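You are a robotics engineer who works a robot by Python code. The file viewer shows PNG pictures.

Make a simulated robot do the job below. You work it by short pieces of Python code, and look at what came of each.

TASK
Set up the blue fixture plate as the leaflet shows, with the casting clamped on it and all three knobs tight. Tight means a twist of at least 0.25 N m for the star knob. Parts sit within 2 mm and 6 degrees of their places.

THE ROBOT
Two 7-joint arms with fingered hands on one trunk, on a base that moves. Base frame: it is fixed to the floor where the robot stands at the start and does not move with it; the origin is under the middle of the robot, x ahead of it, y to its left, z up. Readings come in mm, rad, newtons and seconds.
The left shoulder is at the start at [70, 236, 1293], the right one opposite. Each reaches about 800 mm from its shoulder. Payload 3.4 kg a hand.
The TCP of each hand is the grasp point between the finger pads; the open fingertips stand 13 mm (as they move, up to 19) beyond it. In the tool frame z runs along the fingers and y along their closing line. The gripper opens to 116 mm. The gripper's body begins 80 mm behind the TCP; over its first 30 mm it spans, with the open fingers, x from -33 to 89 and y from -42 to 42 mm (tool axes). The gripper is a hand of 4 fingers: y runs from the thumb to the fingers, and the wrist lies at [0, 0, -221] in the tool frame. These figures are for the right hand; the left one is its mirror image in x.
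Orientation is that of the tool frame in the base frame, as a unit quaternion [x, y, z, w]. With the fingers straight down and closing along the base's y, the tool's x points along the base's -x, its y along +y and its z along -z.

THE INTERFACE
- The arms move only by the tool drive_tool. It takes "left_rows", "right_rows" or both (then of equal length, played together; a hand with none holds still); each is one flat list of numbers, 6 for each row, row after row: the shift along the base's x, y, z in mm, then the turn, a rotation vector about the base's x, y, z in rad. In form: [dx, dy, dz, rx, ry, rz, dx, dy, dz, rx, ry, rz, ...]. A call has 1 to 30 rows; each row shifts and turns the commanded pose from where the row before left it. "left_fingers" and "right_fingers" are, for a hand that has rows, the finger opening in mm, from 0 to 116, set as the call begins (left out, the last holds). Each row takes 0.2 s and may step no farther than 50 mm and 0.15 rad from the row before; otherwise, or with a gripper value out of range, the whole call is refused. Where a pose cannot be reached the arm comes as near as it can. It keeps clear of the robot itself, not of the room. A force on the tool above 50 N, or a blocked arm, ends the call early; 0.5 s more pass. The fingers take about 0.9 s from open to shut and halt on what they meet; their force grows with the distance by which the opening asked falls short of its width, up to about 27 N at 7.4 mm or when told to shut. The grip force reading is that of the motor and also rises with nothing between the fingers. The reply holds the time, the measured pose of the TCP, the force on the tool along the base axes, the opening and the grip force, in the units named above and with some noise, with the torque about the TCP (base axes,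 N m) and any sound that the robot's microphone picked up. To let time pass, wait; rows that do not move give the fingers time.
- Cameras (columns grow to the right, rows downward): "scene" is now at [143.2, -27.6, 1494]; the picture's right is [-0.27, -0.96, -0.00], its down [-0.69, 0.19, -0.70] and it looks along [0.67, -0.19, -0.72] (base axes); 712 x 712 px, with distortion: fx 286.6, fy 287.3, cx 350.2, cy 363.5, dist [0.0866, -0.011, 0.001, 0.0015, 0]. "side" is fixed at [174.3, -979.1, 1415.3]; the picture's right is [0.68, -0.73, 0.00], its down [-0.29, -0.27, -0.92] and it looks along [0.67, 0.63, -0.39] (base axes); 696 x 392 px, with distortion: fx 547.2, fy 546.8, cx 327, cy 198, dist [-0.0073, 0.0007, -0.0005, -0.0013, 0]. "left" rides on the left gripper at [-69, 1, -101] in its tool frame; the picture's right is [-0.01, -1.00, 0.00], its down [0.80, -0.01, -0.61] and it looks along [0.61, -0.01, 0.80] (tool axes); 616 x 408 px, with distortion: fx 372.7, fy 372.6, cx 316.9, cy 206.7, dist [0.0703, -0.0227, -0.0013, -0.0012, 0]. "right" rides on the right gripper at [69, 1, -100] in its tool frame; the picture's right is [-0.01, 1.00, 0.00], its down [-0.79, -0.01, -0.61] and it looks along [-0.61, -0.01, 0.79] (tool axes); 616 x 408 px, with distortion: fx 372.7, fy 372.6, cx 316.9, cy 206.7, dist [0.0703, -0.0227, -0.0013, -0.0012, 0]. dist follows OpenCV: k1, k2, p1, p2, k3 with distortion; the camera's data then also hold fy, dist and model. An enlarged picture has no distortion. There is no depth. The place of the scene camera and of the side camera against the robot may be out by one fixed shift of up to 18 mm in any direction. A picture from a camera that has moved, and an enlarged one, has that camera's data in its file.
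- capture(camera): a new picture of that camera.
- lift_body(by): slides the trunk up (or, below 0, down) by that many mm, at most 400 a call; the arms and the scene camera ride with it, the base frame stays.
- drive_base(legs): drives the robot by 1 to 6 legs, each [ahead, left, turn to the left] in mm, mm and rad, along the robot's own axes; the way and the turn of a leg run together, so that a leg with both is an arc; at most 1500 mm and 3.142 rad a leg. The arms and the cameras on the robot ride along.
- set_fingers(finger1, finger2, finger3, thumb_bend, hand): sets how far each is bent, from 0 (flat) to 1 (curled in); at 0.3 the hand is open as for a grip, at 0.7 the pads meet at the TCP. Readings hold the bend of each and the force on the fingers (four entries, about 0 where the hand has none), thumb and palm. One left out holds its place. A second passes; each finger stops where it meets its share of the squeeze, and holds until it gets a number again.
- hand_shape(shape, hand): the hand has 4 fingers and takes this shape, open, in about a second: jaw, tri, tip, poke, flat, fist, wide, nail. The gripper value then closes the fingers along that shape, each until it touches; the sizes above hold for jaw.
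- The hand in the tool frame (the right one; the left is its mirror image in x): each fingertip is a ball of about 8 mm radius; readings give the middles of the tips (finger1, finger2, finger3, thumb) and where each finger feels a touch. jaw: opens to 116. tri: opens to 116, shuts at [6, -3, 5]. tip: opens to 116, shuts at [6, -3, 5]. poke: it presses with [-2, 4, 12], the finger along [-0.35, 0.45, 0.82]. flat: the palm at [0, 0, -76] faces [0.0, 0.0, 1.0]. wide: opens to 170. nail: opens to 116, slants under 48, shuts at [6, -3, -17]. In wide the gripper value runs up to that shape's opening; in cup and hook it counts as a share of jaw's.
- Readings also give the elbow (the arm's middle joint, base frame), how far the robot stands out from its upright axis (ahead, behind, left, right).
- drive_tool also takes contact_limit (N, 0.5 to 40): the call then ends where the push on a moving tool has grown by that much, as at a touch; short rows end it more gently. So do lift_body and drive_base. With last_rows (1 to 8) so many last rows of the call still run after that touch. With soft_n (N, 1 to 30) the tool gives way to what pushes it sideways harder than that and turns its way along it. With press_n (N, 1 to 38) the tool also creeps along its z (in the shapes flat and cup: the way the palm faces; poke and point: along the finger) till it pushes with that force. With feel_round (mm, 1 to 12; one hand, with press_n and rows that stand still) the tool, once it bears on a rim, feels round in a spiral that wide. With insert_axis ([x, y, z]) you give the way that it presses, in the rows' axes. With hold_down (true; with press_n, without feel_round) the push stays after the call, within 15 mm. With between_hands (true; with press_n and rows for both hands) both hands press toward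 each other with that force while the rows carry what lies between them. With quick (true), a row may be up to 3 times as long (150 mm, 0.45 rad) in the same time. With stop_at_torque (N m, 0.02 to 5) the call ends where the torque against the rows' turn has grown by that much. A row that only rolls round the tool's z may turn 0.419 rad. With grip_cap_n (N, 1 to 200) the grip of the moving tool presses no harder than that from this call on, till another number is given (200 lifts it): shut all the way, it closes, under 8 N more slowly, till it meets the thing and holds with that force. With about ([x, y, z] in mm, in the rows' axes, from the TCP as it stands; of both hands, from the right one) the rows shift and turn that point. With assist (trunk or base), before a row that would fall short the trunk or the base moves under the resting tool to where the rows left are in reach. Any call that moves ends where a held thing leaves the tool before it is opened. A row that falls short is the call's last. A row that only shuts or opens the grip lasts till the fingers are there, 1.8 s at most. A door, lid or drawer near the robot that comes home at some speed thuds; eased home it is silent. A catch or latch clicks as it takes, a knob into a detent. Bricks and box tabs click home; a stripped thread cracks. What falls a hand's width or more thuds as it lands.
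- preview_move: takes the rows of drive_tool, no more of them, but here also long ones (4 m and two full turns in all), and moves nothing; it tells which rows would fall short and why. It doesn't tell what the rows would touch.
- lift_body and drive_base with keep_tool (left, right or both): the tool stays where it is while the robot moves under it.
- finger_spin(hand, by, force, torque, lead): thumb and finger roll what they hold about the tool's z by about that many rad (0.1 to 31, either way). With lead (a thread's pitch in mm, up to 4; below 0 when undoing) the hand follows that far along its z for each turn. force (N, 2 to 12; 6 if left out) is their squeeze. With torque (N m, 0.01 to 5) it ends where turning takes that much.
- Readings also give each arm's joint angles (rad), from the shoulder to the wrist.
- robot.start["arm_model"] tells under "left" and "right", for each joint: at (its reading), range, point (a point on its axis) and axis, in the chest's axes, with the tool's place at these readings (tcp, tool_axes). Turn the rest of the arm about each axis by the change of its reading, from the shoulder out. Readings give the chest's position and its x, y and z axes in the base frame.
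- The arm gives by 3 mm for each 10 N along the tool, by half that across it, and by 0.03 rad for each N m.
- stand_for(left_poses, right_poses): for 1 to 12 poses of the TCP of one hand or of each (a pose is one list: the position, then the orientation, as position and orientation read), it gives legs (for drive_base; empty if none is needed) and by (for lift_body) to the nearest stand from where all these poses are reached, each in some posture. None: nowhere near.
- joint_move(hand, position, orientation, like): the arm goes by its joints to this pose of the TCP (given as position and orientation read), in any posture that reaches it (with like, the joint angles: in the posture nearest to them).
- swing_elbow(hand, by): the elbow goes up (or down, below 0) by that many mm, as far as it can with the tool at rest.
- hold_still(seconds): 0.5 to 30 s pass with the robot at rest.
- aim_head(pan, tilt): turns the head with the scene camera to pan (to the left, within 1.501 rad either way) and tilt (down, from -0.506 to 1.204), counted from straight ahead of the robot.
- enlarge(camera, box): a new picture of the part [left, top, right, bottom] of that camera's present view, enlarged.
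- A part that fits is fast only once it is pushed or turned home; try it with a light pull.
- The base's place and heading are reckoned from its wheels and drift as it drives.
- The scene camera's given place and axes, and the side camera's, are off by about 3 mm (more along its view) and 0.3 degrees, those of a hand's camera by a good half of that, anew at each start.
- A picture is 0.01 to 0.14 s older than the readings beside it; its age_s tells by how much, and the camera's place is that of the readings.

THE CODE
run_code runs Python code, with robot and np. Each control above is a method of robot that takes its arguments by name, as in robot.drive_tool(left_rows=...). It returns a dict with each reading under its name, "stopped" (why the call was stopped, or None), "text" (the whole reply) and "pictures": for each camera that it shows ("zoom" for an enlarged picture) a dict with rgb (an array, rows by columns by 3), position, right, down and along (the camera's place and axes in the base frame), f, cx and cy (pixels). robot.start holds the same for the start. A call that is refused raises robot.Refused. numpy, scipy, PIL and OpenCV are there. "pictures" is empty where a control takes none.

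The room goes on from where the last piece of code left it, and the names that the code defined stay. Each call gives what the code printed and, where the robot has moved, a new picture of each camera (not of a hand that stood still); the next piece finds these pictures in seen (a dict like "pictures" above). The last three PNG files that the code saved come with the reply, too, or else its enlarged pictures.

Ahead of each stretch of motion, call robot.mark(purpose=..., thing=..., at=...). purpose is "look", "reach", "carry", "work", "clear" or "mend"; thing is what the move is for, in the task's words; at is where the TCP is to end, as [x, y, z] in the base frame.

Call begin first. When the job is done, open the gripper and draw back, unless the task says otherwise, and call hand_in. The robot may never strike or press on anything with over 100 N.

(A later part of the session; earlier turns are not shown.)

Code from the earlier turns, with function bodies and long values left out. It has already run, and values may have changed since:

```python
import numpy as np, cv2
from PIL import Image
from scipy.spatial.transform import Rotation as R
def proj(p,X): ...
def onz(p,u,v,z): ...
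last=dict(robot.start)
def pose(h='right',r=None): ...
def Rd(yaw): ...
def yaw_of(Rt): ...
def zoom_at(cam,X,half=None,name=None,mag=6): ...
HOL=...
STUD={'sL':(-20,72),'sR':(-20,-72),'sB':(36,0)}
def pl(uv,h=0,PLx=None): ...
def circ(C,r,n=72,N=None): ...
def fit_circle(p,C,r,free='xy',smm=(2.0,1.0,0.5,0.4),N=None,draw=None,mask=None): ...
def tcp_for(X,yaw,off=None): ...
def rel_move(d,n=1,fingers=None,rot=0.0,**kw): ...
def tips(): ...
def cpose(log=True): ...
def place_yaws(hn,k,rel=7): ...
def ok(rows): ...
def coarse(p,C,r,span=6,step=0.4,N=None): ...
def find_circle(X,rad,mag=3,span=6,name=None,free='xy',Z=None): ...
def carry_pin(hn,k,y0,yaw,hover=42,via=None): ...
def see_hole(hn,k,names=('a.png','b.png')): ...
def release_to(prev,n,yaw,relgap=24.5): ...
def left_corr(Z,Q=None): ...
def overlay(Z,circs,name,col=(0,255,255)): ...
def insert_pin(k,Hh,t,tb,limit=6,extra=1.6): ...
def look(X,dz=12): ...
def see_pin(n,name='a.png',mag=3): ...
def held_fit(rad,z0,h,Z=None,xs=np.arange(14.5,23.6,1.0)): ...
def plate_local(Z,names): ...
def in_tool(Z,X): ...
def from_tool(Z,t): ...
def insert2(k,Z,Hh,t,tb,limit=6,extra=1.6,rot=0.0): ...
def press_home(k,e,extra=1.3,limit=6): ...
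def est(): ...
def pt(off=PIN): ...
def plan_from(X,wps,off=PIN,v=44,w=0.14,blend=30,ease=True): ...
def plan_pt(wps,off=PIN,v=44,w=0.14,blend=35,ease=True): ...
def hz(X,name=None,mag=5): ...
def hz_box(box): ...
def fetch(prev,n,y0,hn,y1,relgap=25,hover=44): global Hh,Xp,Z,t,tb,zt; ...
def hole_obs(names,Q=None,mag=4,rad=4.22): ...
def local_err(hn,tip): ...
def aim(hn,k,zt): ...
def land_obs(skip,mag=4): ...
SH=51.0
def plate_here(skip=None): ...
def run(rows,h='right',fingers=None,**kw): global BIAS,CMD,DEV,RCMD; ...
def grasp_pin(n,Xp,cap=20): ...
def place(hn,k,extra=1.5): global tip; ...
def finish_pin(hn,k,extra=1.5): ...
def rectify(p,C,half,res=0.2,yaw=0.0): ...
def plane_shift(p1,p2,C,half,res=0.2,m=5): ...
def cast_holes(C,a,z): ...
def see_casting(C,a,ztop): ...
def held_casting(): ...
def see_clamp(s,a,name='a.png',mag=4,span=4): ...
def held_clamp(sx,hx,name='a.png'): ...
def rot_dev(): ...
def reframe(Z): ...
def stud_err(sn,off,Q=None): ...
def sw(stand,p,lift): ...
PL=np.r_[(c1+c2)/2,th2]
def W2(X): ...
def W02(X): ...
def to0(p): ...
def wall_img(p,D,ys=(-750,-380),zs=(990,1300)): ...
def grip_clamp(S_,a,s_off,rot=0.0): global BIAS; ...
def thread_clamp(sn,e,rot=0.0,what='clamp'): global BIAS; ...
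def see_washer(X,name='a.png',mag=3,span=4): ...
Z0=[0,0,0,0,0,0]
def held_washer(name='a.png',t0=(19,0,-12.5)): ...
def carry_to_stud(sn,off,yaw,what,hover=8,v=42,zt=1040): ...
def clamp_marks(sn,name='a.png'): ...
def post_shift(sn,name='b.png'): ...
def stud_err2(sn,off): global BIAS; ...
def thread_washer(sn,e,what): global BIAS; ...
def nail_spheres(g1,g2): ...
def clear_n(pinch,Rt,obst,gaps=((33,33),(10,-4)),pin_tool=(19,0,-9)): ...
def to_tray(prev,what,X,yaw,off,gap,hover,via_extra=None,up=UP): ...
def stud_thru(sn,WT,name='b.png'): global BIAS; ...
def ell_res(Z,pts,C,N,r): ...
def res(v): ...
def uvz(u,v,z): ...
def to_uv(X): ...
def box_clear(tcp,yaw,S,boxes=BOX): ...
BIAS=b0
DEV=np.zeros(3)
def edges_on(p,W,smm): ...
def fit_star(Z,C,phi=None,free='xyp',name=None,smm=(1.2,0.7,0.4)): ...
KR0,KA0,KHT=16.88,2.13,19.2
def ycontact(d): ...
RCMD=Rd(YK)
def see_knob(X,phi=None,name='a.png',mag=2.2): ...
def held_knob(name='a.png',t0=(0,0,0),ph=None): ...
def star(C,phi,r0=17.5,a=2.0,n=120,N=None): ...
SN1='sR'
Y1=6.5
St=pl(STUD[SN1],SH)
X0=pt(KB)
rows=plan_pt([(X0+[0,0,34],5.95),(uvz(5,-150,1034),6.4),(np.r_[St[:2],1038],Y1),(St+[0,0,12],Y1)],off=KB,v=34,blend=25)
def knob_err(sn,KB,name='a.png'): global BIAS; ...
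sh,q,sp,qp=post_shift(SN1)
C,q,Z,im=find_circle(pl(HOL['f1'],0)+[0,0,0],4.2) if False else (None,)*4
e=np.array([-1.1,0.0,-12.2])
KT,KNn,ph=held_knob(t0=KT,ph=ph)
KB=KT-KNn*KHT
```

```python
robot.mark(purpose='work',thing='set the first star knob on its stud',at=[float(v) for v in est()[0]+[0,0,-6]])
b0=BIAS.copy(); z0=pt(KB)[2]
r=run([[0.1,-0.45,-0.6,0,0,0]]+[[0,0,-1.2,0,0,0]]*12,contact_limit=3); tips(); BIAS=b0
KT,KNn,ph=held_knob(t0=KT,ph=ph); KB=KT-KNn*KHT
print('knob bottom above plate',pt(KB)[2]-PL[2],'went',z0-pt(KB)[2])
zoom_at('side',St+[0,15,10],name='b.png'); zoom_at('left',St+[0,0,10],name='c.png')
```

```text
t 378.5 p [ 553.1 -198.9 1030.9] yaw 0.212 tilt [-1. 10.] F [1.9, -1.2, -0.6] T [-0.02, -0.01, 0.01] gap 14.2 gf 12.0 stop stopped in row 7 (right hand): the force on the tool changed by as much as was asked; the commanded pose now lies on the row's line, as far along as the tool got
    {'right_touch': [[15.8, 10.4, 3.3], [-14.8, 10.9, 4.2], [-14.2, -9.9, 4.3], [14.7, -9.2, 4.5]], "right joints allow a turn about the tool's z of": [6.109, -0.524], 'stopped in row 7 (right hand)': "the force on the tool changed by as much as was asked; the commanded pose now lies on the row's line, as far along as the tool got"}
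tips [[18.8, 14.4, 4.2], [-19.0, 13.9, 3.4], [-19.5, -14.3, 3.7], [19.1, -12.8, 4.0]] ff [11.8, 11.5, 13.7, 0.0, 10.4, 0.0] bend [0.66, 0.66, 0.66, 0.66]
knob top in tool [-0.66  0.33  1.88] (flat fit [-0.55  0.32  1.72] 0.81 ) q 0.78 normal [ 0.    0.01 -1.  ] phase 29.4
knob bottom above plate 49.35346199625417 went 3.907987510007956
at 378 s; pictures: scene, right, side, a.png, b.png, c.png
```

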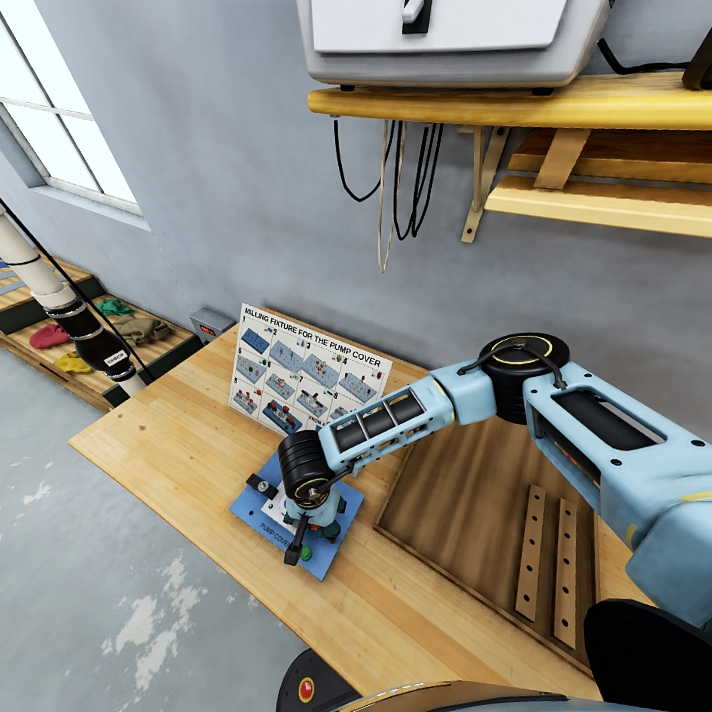

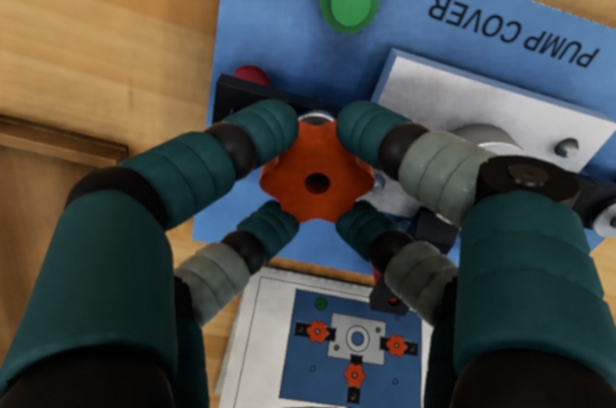

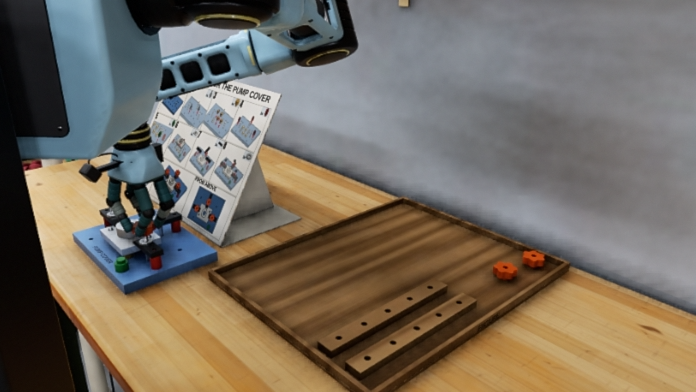

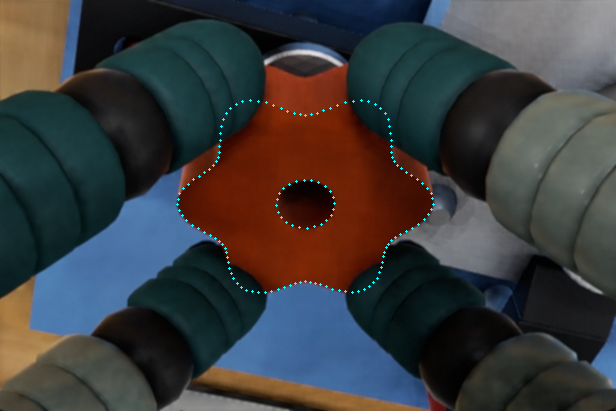

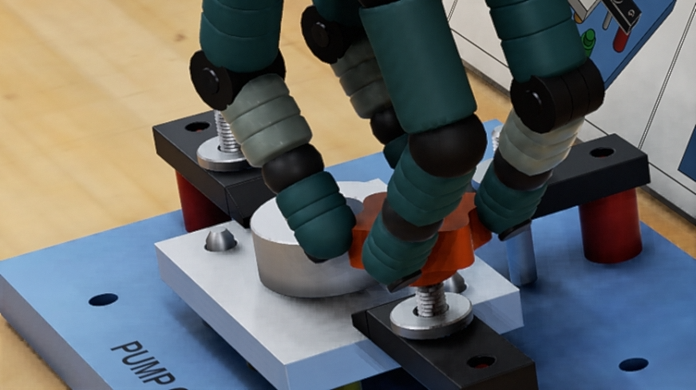

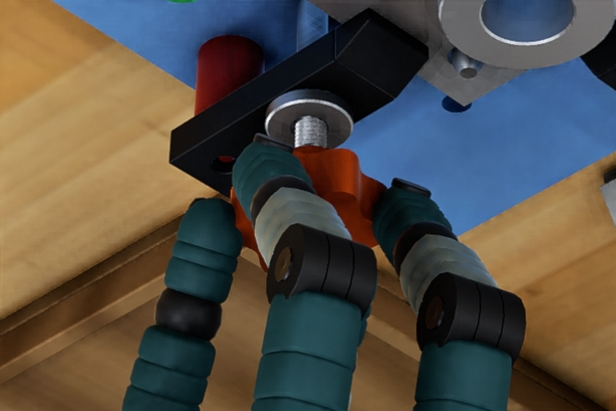

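```python
b0=BIAS.copy(); z0=pt(KB)[2]
r=run([[0.5,-0.3,0,0,0,0]]+[Z0]*5,press_n=4); tips(); BIAS=b0
KT,KNn,ph=held_knob(t0=KT,ph=ph); KB=KT-KNn*KHT
print('knob bottom above plate',pt(KB)[2]-PL[2],'went',z0-pt(KB)[2])
zoom_at('side',St+[0,15,10],name='b.png'); zoom_at('left',St+[0,0,10],name='c.png')
```

```text
t 380.3 p [ 553.5 -199.6 1027.3] yaw 0.212 tilt [-1. 10.] F [0.1, -0.7, 0.9] T [0.03, -0.03, 0.01] gap 14.2 gf 12.4 stop None
    {'left_mean force': [-0.14, 0.15, 0.01], 'right_mean force': [1.27, -0.4, 0.7], 'right_touch': [[15.3, 10.1, 4.5], [-16.0, 11.0, 3.8], [-14.9, -10.9, 4.2], [14.7, -9.3, 4.1]], "right joints allow a turn about the tool's z of": [6.109, -0.524]}
tips [[18.8, 14.4, 4.2], [-19.0, 13.9, 3.4], [-19.5, -14.3, 3.7], [19.1, -12.8, 4.0]] ff [12.3, 11.9, 13.8, 0.0, 10.7, 0.1] bend [0.66, 0.66, 0.66, 0.66]
knob top in tool [-0.69  0.29  1.83] (flat fit [-0.71  0.29  1.88] 0.87 ) q 0.86 normal [ 0.01  0.   -1.  ] phase 29.5
knob bottom above plate 45.612714093145996 went 3.740747903108172
at 380 s; pictures: scene, right, side, a.png, b.png, c.png
```

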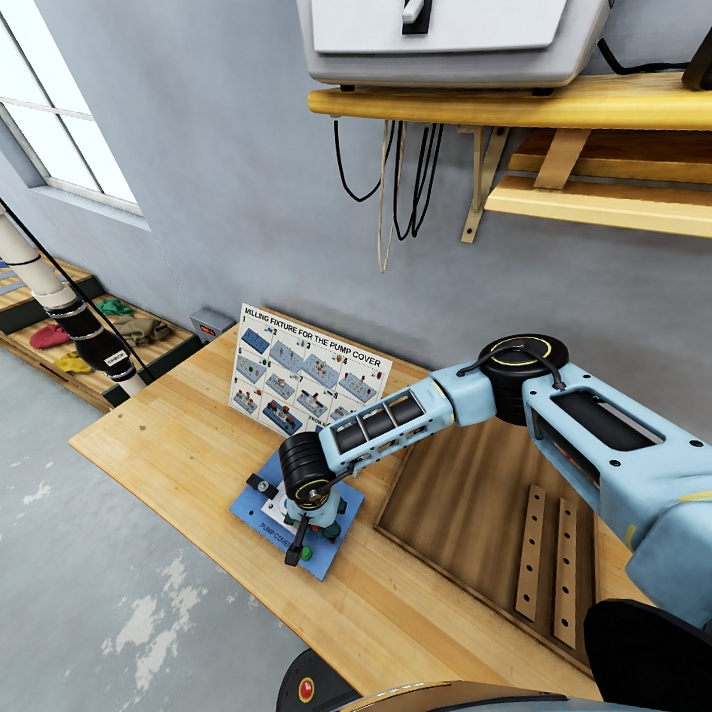

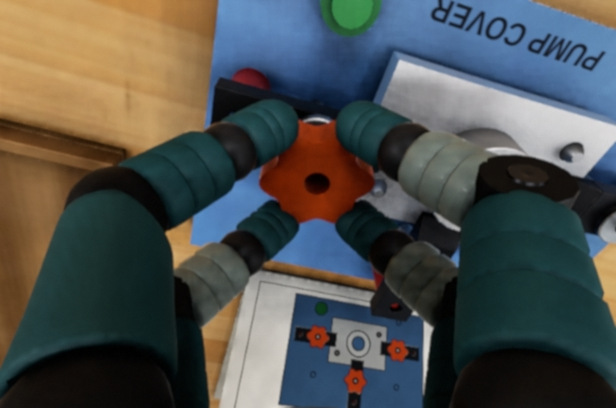

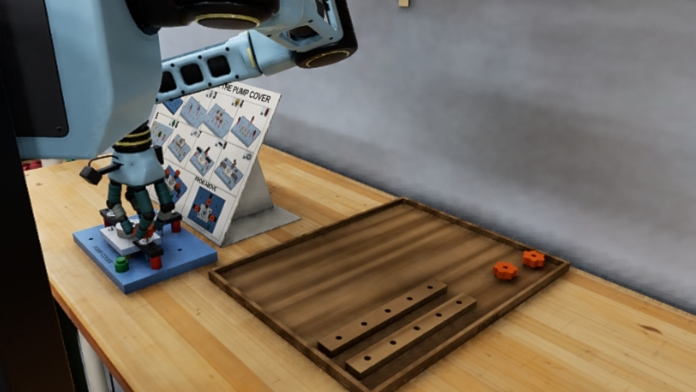

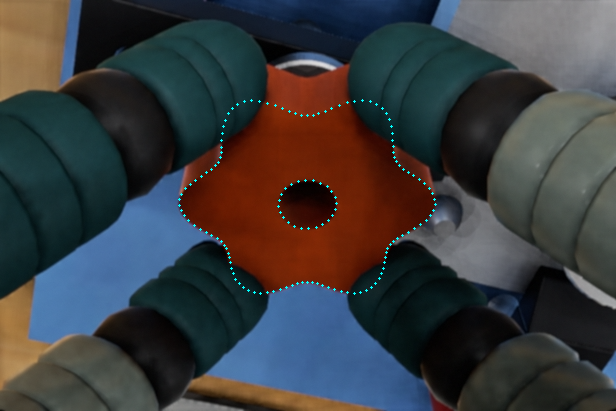

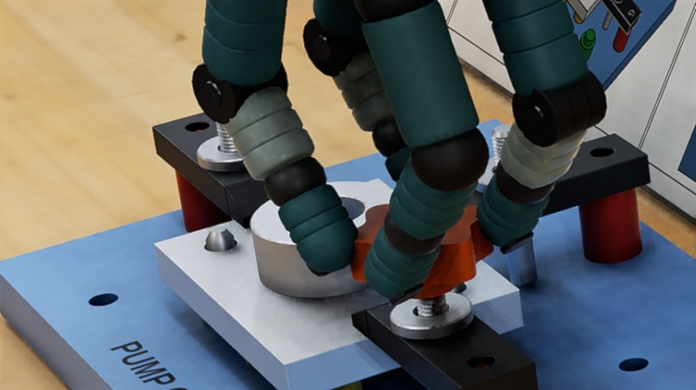

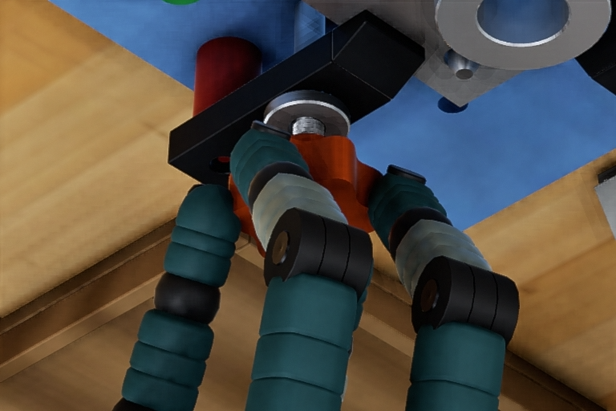

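```python
b0=BIAS.copy(); z0=pt(KB)[2]
r=run([[0.3,-0.1,-1,0,0,0]]+[[0,0,-1,0,0,0]]*8,contact_limit=4); tips(); BIAS=b0
KT,KNn,ph=held_knob(t0=KT,ph=ph); KB=KT-KNn*KHT
print('knob bottom above plate',pt(KB)[2]-PL[2],'went',z0-pt(KB)[2])
zoom_at('side',St+[0,15,10],name='b.png'); zoom_at('left',St+[0,0,10],name='c.png')
```

```text
t 382.0 p [ 554.8 -199.  1024.4] yaw 0.212 tilt [-1. 10.] F [2.0, -0.3, 2.4] T [-0.03, 0.0, 0.01] gap 14.5 gf 12.1 stop stopped in row 6 (right hand): the force on the tool changed by as much as was asked; the commanded pose now lies on the row's line, as far along as the tool got
    {'right_touch': [[14.9, 9.0, 3.1], [-15.6, 10.4, 3.8], [-15.7, -11.1, 4.1], [15.4, -8.6, 4.5]], "right joints allow a turn about the tool's z of": [6.109, -0.524], 'stopped in row 6 (right hand)': "the force on the tool changed by as much as was asked; the commanded pose now lies on the row's line, as far along as the tool got"}
tips [[18.6, 13.9, 2.6], [-19.0, 13.9, 3.4], [-19.5, -14.3, 3.7], [19.1, -12.8, 4.0]] ff [12.4, 13.0, 14.1, 0.1, 12.1, 0.0] bend [0.67, 0.66, 0.66, 0.66]
knob top in tool [-0.68  0.01  1.56] (flat fit [-0.85  0.01  1.83] 0.77 ) q 0.8 normal [ 0.    0.01 -1.  ] phase 29.2
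knob bottom above plate 42.58545616660001 went 3.0272579265459854
at 382 s; pictures: scene, side, a.png, b.png, c.png
```

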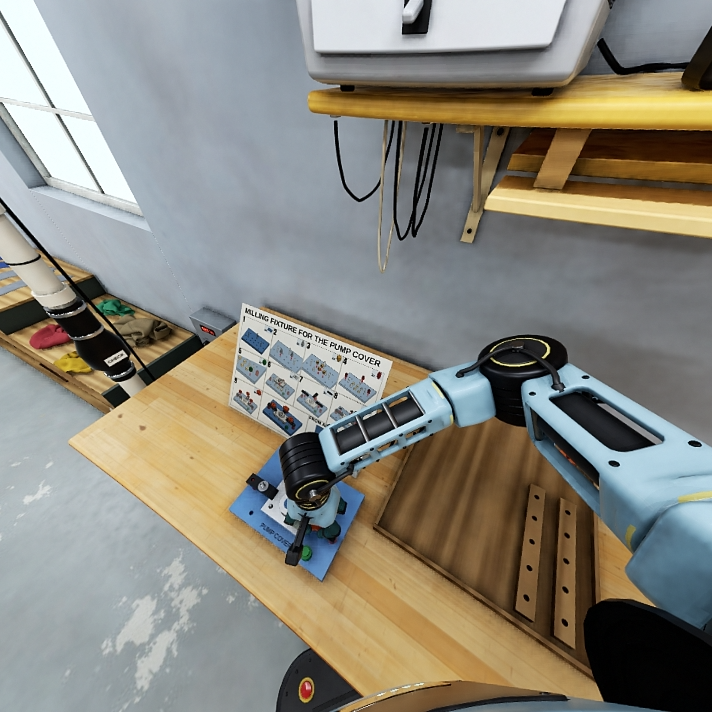

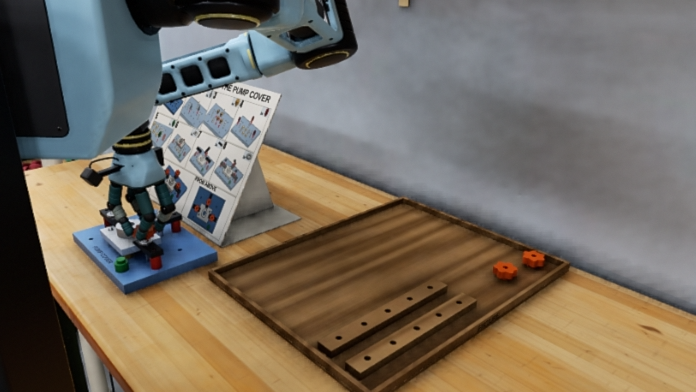

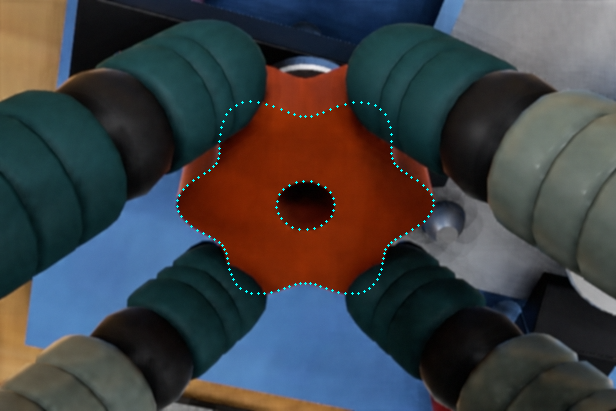

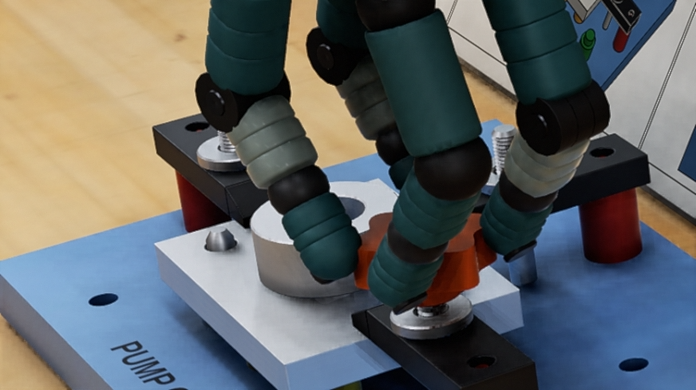

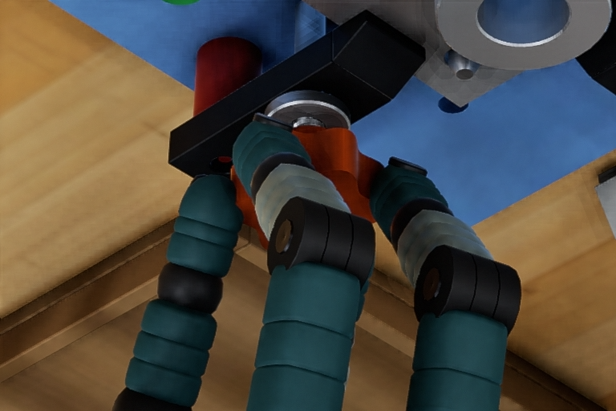

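```python
robot.mark(purpose='work',thing='screw on the first star knob',at=[float(v) for v in est()[0]+[0,0,-4.5]])
YAW=6.5; SL=[]
def roll(a,n,lat=(0,0),dz=0,fingers=None,**kw):
    global YAW,RCMD,BIAS
    rows=np.zeros((n,6)); rows[:,5]=a/n; rows[:,0]=lat[0]/n; rows[:,1]=lat[1]/n; rows[:,2]=dz/n
    b0=BIAS.copy(); r=run(rows,fingers=fingers,**kw); BIAS=b0
    y=yaw_of(pose()[1]); y+=2*np.pi*np.round((YAW+(a if not r['stopped'] else a/2)-y)/(2*np.pi))
    YAW=y if r['stopped'] else YAW+a
    RCMD=Rd(YAW); SL.append((YAW,(pose()[0]+cpose(False)[0])/2,r['right_wrist_force'],r['right_wrist_torque'],r['right_joint angles'][6])); print('   YAW',round(YAW,3),'j',r['right_joint angles']); return r
for k in range(3):
    r=roll(-1.745,5,press_n=3,stop_at_torque=0.15); tips()
    KT,KNn,ph=held_knob(t0=KT,ph=ph); KB=KT-KNn*KHT; print('knob bottom above plate',pt(KB)[2]-PL[2])
    if r['stopped'] or np.hypot(*r['right_wrist_force'][:2])>5: break
zoom_at('side',St+[0,15,10],name='b.png'); zoom_at('left',St+[0,0,10],name='c.png')
```

```text
t 383.7 p [ 554.7 -198.5 1023.9] yaw -1.537 tilt [6. 3.] F [1.2, 2.6, 3.4] T [0.03, 0.02, 0.04] gap 15.0 gf 11.8 stop None
    {'right_touch': [[14.8, 10.1, 4.0], [-15.2, 10.6, 4.1], [-15.5, -9.7, 4.2], [14.8, -8.9, 3.7]], "right joints allow a turn about the tool's z of": [4.363, -2.269]}
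   YAW 4.755 j [1.084, 0.375, -1.677, 1.89, -2.103, 1.456, -0.888]
tips [[18.8, 14.4, 4.6], [-18.9, 15.0, 3.9], [-19.5, -14.3, 3.7], [19.1, -12.8, 4.0]] ff [14.4, 13.2, 13.6, 0.1, 13.4, 0.0] bend [0.66, 0.66, 0.66, 0.66]
knob top in tool [-0.68  0.48  1.37] (flat fit [-0.76  0.5   1.56] 0.75 ) q 0.79 normal [ 0.02 -0.   -1.  ] phase 30.4
knob bottom above plate 42.531365764775614
t 385.4 p [ 555.3 -199.9 1023.6] yaw 2.999 tilt [ 1. -8.] F [3.7, 0.5, 2.4] T [0.03, 0.0, 0.06] gap 15.0 gf 12.4 stop None
    {'right_touch': [[15.1, 10.0, 4.5], [-15.0, 11.6, 4.0], [-15.3, -9.8, 4.3], [14.8, -9.2, 4.0]], "right joints allow a turn about the tool's z of": [2.618, -4.014]}
   YAW 3.01 j [0.829, 0.367, -1.426, 1.878, -2.271, 1.639, 0.724]
tips [[18.8, 14.4, 4.6], [-18.9, 15.0, 3.9], [-19.5, -14.3, 3.7], [19.1, -12.8, 4.0]] ff [14.1, 12.2, 14.0, 0.1, 14.1, 0.0] bend [0.66, 0.66, 0.66, 0.66]
knob top in tool [-0.22  0.43  0.98] (flat fit [-0.48  0.4   1.37] 0.81 ) q 0.83 normal [ 0.01  0.01 -1.  ] phase 29.9
knob bottom above plate 42.94976645846532
t 387.0 p [ 554.5 -199.3 1022.6] yaw 1.255 tilt [-10.  -3.] F [3.2, 0.5, 4.3] T [0.03, 0.02, 0.02] gap 15.0 gf 11.8 stop None
    {'right_touch': [[15.3, 10.2, 4.4], [-15.7, 10.6, 3.8], [-15.8, -9.9, 4.4], [15.1, -9.4, 4.5]], "right joints allow a turn about the tool's z of": [1.047, -5.76]}
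   YAW 1.265 j [0.517, 0.286, -1.126, 1.881, -2.529, 1.815, 2.255]
tips [[18.8, 14.4, 4.6], [-18.9, 14.3, 4.1], [-19.5, -14.3, 3.7], [19.1, -12.8, 4.0]] ff [13.0, 13.4, 16.1, 0.1, 13.9, 0.0] bend [0.67, 0.66, 0.66, 0.66]
knob top in tool [-0.66  0.26  1.16] (flat fit [-0.55  0.26  0.98] 0.83 ) q 0.84 normal [ 0.01  0.   -1.  ] phase 30.4
knob bottom above plate 41.969546274368895
at 387 s; pictures: scene, right, side, a.png, b.png, c.png
```

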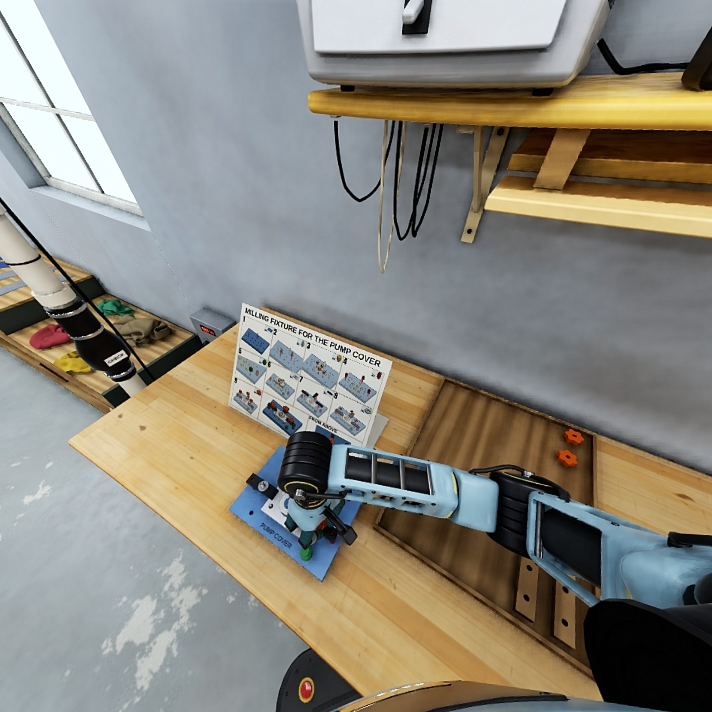

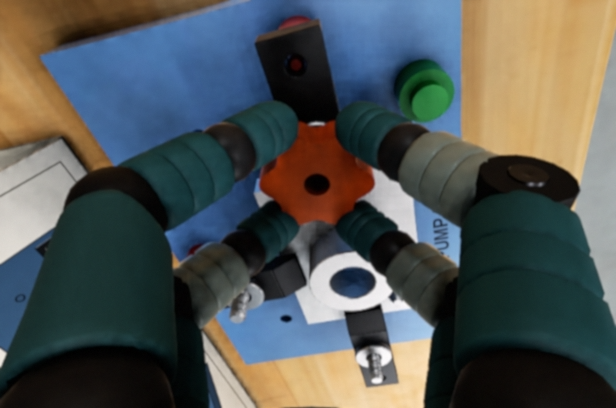

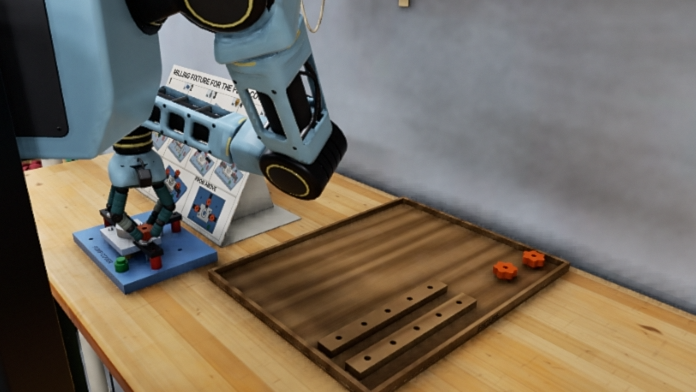

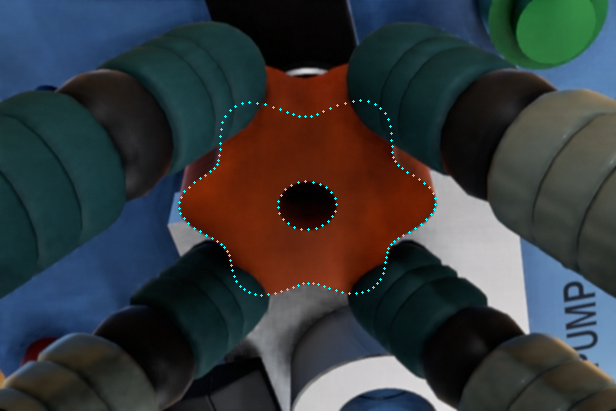

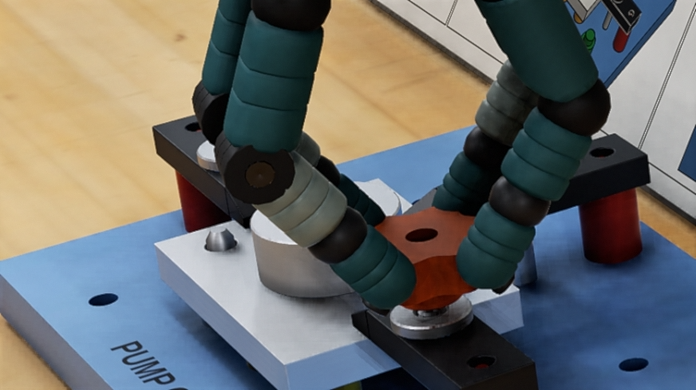

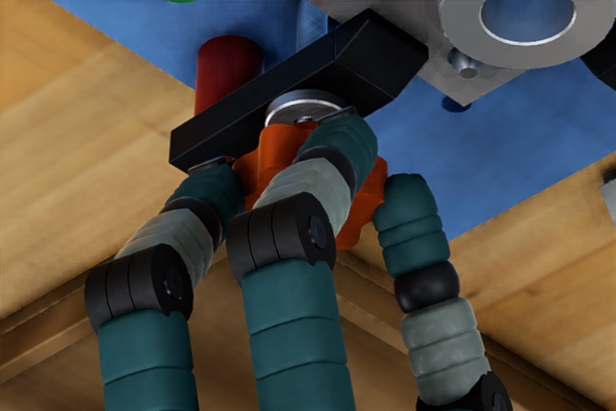

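```python
def back(a=5.236,lat=(0,0),dz=0,gap=36):
    global YAW,RCMD,BIAS
    n=int(np.ceil(abs(a)/0.41)); rows=np.zeros((n+1,6)); rows[1:,5]=a/n
    b0=BIAS.copy(); rows[0,:3]=0; 
    if np.abs(np.r_[lat,dz]).max()>0: rows=np.r_[rows,[[lat[0],lat[1],dz,0,0,0]]]
    r=run(rows,fingers=gap); BIAS=b0; YAW+=a; RCMD=Rd(YAW); print('   YAW',round(YAW,3),'j',r['right_joint angles'],'elbow',r['right_elbow']); return r
SIDE_SH=None
def knob_h(sn,name='b.png',hguess=None):
    """height of the knob's top over the washer's top, side camera"""
    global SIDE_SH
    Xw=pl(STUD[sn],37.9); Z=zoom_at('side',Xw+[0,15,8],mag=9); im=Z['rgb'].copy()
    if SIDE_SH is None: SIDE_SH=onz(Zsd_ref,431,314,Xw[2])-Xw
    X0=Xw+SIDE_SH; uc=proj(Z,X0)[0]
    f=fit_circle(Z,X0,10.6,'xy',smm=(1.0,0.5,0.35),mask=lambda e:e[:,1]>uc[1]+8,draw=im)
    W=f[0][:3]; best=None
    for h in np.arange(18,25,0.25):
        st=edges_on(Z,circ(W+[0,0,h],4.3),0.25)[4].sum()
        if best is None or st>best[0]: best=(st,h)
    g=fit_circle(Z,W+[0,0,best[1]],4.3,'z',smm=(0.5,0.3),draw=im)
    g2=fit_circle(Z,g[0][:3],4.3,'xz',smm=(0.4,0.3))
    Image.fromarray(im).save(name); print('washer q',f[1],'shift',(W-X0).round(2),'knob top over washer',round(g[0][2]-W[2],2),g[1],'| xz',(g2[0][:3]-W).round(2),g2[1]); return g[0][2]-W[2]
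Zsd_ref=zoom_at('side',St+[0,15,10])
print(last['right_elbow'])
r=back(5.236,lat=(0.8,0.3)); tips()
h=knob_h(SN1)
Kp,phi,q=see_knob(pl(STUD[SN1],38+h),YAW+np.radians(30))
```

```text
[646.4, -487.8, 1190.0]
t 391.6 p [ 554.2 -199.  1022.1] yaw 0.212 tilt [-1.  8.] F [1.2, -0.4, 0.7] T [0.0, 0.02, 0.03] gap 37.2 gf 0.2 stop None
    {"right joints allow a turn about the tool's z of": [6.283, -0.524]}
     dev [-1.18  1.1  -0.54] rot [ 8.  1. -5.] bias [ 0.1   1.36 -1.84]
   YAW 6.501 j [1.382, 0.311, -1.965, 1.89, -1.908, 1.204, -2.531] elbow [740.4, -415.3, 1359.2]
tips [[19.2, 26.7, 4.9], [-18.3, 26.4, 5.2], [-18.6, -27.0, 4.0], [19.4, -26.0, 4.2]] ff [0.0, 0.1, 0.0, 0.1, 0.0, 0.0] bend [0.57, 0.57, 0.57, 0.57]
washer q 0.26 shift [0.97 1.56 0.  ] knob top over washer 23.4 0.31 | xz [ 0.68  0.   23.1 ] 0.71
knob [ 555.79 -199.42 1021.8     7.02] 0.97 free z [ 555.59 -199.46 1022.12    7.02] 0.97 hole (array([ 555.92, -199.4 , 1021.8 ,    4.3 ]), 1.0) in tool [-0.62  0.21  0.92] phase 29.9
at 392 s; pictures: scene, right, side, b.png, a.png
```

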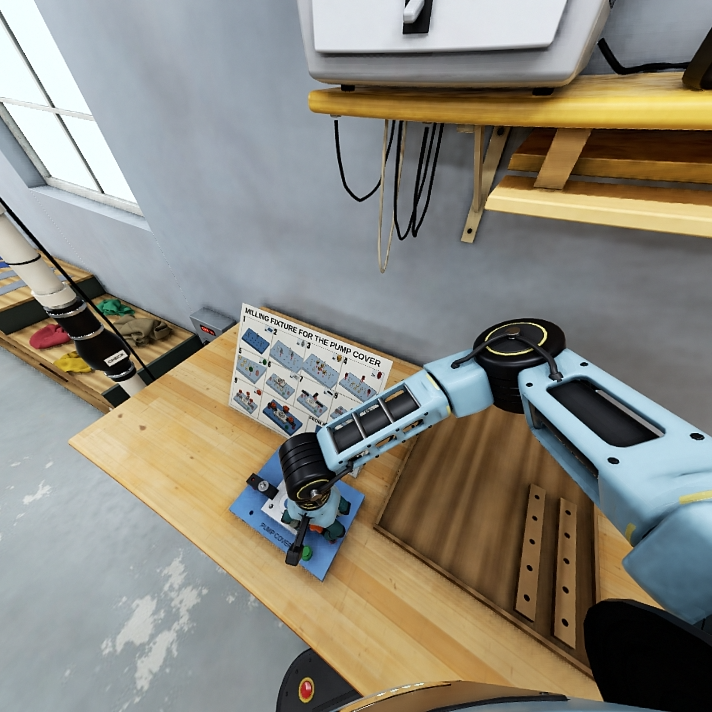

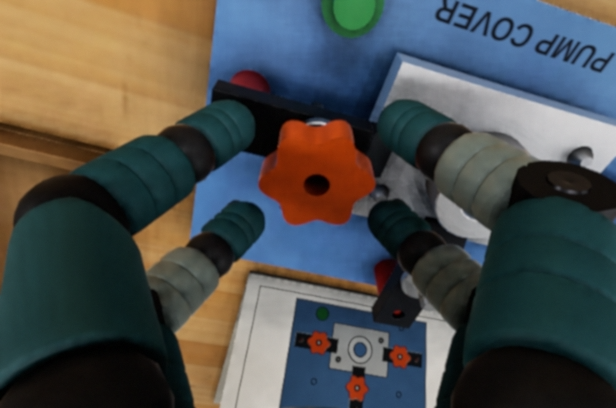

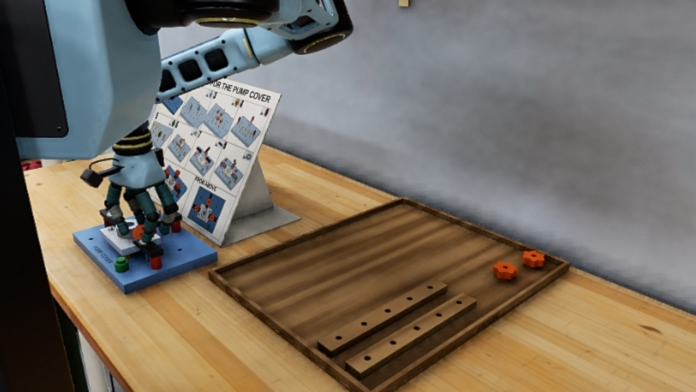

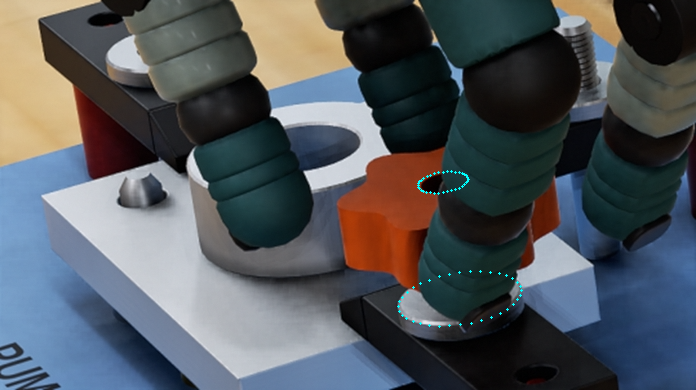

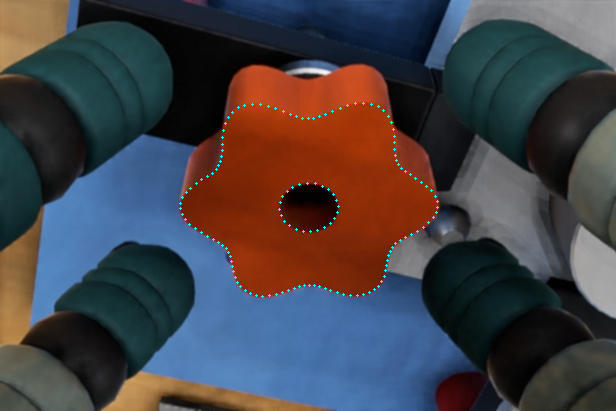

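```python
def grip(cap=10,lat=(0,0,0)):
    global BIAS
    b0=BIAS.copy(); r=run([np.r_[lat,0,0,0]],fingers=0,grip_cap_n=cap); BIAS=b0; tips(); return r
r=grip(10,(0.4,0,0))
r=roll(-5.236,14,press_n=2.5,stop_at_torque=0.12); tips()
h=knob_h(SN1); print(r['right_elbow'])
KT,KNn,ph=held_knob(t0=KT,ph=30); zoom_at('left',St+[0,0,0],name='c.png')
```

```text
t 392.9 p [ 555.  -200.1 1020.1] yaw 0.210 tilt [-1.  8.] F [0.5, -1.0, 0.5] T [-0.02, 0.03, 0.02] gap 13.5 gf 10.2 stop None
    {'right_touch': [[14.8, 10.8, 4.4], [-14.0, 9.7, 4.3], [-14.9, -10.4, 3.6], [15.1, -11.2, 4.9]], "right joints allow a turn about the tool's z of": [6.283, -0.524]}
     dev [-0.87  0.71 -2.08] rot [ 8.  1. -8.] bias [ 0.15  1.29 -2.11]
tips [[18.7, 15.2, 4.3], [-18.6, 14.0, 3.8], [-19.1, -14.5, 3.6], [19.3, -14.1, 4.7]] ff [7.7, 8.1, 7.1, 0.1, 8.4, 0.0] bend [0.65, 0.66, 0.66, 0.65]
t 396.4 p [ 554.7 -198.8 1020.1] yaw 1.260 tilt [-9.  6.] F [-0.5, 2.2, 1.2] T [0.04, 0.0, 0.02] gap 13.1 gf 10.5 stop None
    {'right_touch': [[15.0, 10.6, 3.8], [-14.5, 10.3, 3.7], [-14.9, -9.2, 4.6], [16.2, -10.5, 3.4]], "right joints allow a turn about the tool's z of": [1.047, -5.76]}
   YAW 1.265 j [0.653, 0.344, -1.26, 1.878, -2.403, 1.721, 2.351]
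tips [[18.7, 15.2, 4.3], [-18.6, 14.0, 3.8], [-18.9, -13.7, 4.0], [19.6, -14.4, 4.0]] ff [10.7, 11.8, 9.9, 0.0, 9.8, 0.0] bend [0.65, 0.66, 0.66, 0.66]
washer q 0.33 shift [1.   1.65 0.  ] knob top over washer 22.16 0.62 | xz [ 0.46  0.   22.04] 1.0
[676.7, -483.3, 1212.1]
knob top in tool [ 0.31  0.27 -0.61] (flat fit [-0.6   0.29  1.16] 0.53 ) q 0.88 normal [ 0.01  0.   -1.  ] phase 29.9
at 396 s; pictures: scene, right, side, b.png, a.png, c.png
```

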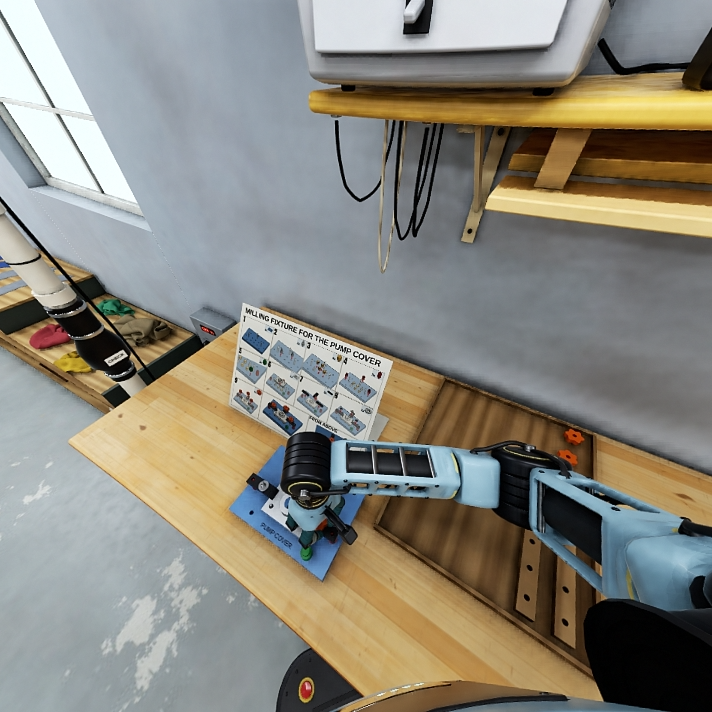

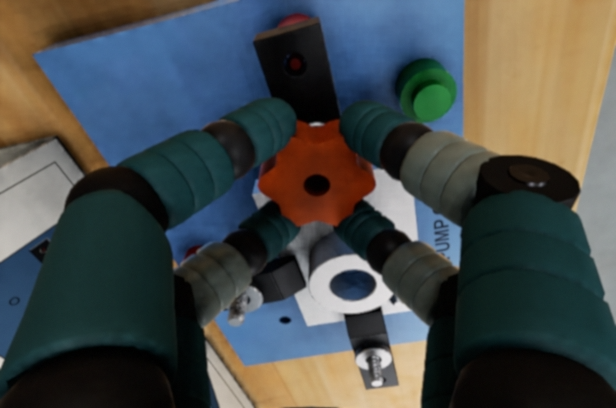

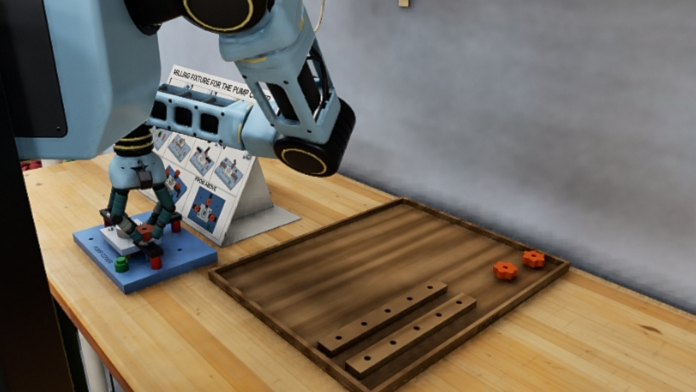

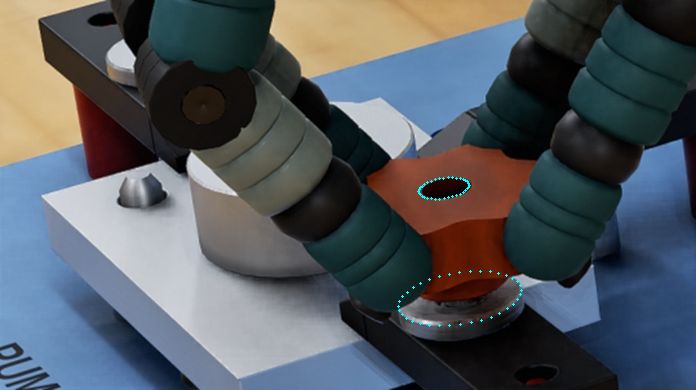

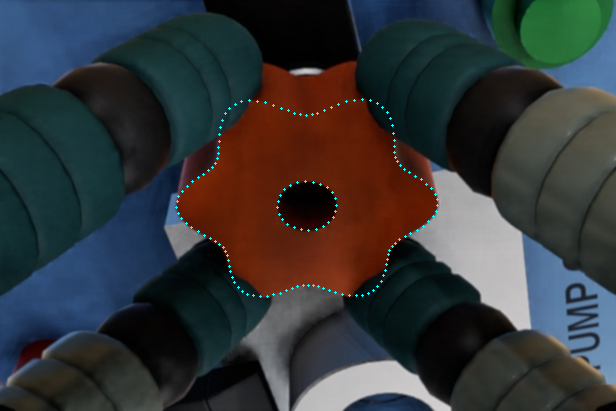

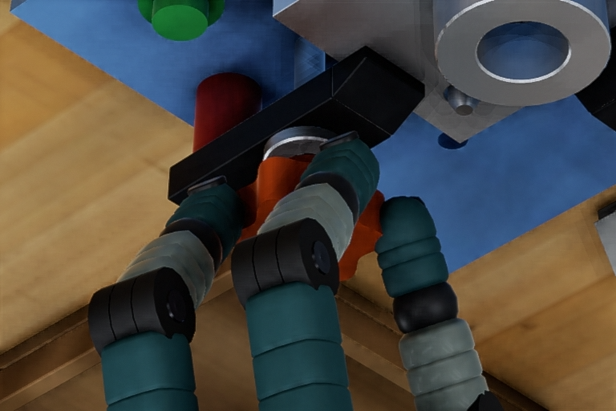

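```python
for k in range(2):
    r=back(5.236)
    r=grip(10,(0,0.2,0.5))
    r=roll(-5.236,14,press_n=2.5,stop_at_torque=0.12); tips()
    h=knob_h(SN1)
    if r['stopped']: break
KT,KNn,ph=held_knob(t0=KT,ph=30); zoom_at('left',St+[0,0,0],name='c.png')
```

```text
t 400.8 p [ 554.5 -198.8 1019.6] yaw 0.214 tilt [-3. 10.] F [0.2, -0.2, -0.5] T [0.01, 0.01, 0.03] gap 36.4 gf 0.0 stop None
    {"right joints allow a turn about the tool's z of": [6.283, -0.524]}
     dev [ 0.01  0.96 -0.86] rot [10.  3. -3.] bias [ 0.31  1.34 -1.89]
   YAW 6.501 j [1.396, 0.302, -1.986, 1.881, -1.901, 1.178, -2.529] elbow [741.5, -413.3, 1362.3]
t 402.3 p [ 554.8 -198.4 1018.5] yaw 0.214 tilt [-3. 10.] F [0.0, -0.1, 0.7] T [0.0, -0.01, 0.01] gap 15.1 gf 9.8 stop None
    {'right_touch': [[14.7, 10.2, 3.9], [-15.0, 10.1, 4.2], [-15.1, -11.2, 4.4], [15.2, -10.9, 3.6]], "right joints allow a turn about the tool's z of": [6.283, -0.524]}
     dev [-0.01  1.08 -2.1 ] rot [10.  3. -3.] bias [ 0.3   1.36 -2.11]
tips [[19.4, 13.6, 4.1], [-19.1, 14.6, 4.8], [-19.2, -15.2, 3.9], [19.8, -14.5, 4.6]] ff [8.1, 8.3, 7.4, 0.0, 8.5, 0.0] bend [0.66, 0.66, 0.66, 0.65]
t 405.7 p [ 555.2 -198.1 1016.8] yaw 1.260 tilt [-10.  -3.] F [-4.2, -0.3, 2.9] T [0.02, 0.02, 0.01] gap 15.0 gf 10.1 stop None
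    {'right_touch': [[14.9, 9.7, 3.6], [-14.5, 9.5, 4.7], [-14.8, -10.1, 4.3], [14.9, -9.7, 3.9]], "right joints allow a turn about the tool's z of": [1.047, -5.76]}
   YAW 1.265 j [0.675, 0.347, -1.286, 1.866, -2.382, 1.702, 2.363]
tips [[19.4, 13.6, 4.1], [-19.1, 14.6, 4.8], [-19.4, -14.2, 3.6], [19.8, -14.5, 4.6]] ff [11.4, 11.6, 9.4, 0.0, 10.3, 0.1] bend [0.66, 0.66, 0.66, 0.65]
washer q 0.25 shift [1.06 1.66 0.  ] knob top over washer 21.08 0.69 | xz [ 0.34  0.   21.02] 1.0
t 410.2 p [ 555.3 -199.1 1015.9] yaw 0.214 tilt [-4.  4.] F [0.0, 0.4, 0.3] T [0.04, 0.0, 0.0] gap 36.9 gf 0.1 stop None
    {"right joints allow a turn about the tool's z of": [6.283, -0.524]}
     dev [ 0.86  0.6  -0.34] rot [ 4.  4. -3.] bias [ 0.46  1.27 -1.8 ]
   YAW 6.501 j [1.403, 0.295, -2.0, 1.871, -1.89, 1.166, -2.532] elbow [740.2, -410.1, 1365.0]
t 411.5 p [ 554.9 -199.2 1015.9] yaw 0.212 tilt [-2.  2.] F [-1.1, -0.5, 0.3] T [0.0, 0.01, 0.0] gap 14.8 gf 7.2 stop None
    {'right_touch': [[15.4, 10.7, 4.5], [-14.2, 10.6, 4.1], [-15.6, -9.7, 4.5], [14.4, -10.8, 3.5]], "right joints allow a turn about the tool's z of": [6.283, -0.524]}
     dev [ 0.7  -0.19 -0.66] rot [ 2.  2. -5.] bias [ 0.43  1.13 -1.86]
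tips [[19.1, 15.4, 5.0], [-17.9, 14.2, 3.8], [-19.7, -13.8, 5.4], [18.6, -15.0, 3.7]] ff [7.0, 5.2, 6.4, 0.0, 6.2, 0.0] bend [0.65, 0.66, 0.66, 0.64]
t 415.0 p [ 556.1 -199.4 1014.5] yaw 1.257 tilt [-9.  6.] F [-0.6, -0.9, 4.7] T [-0.04, 0.0, 0.04] gap 14.1 gf 10.3 stop None
    {'right_touch': [[15.7, 11.8, 4.9], [-14.7, 11.5, 4.4], [-14.5, -9.3, 3.9], [15.4, -9.9, 3.6]], "right joints allow a turn about the tool's z of": [1.047, -5.76]}
   YAW 1.265 j [0.682, 0.349, -1.299, 1.859, -2.382, 1.688, 2.368]
tips [[19.1, 15.4, 5.0], [-17.9, 14.2, 3.8], [-18.8, -11.3, 4.2], [18.8, -14.1, 4.0]] ff [12.9, 9.5, 12.1, 0.1, 9.9, 0.0] bend [0.65, 0.66, 0.67, 0.65]
washer q 0.21 shift [1.36 1.66 0.  ] knob top over washer 20.01 0.93 | xz [ 0.09  0.   19.98] 1.0
knob top in tool [ 0.39  0.86 -3.84] (flat fit [-1.26  0.95 -0.61] 0.38 ) q 0.93 normal [ 0.01 -0.   -1.  ] phase 30.8
at 415 s; pictures: scene, right, side, b.png, a.png, c.png
```

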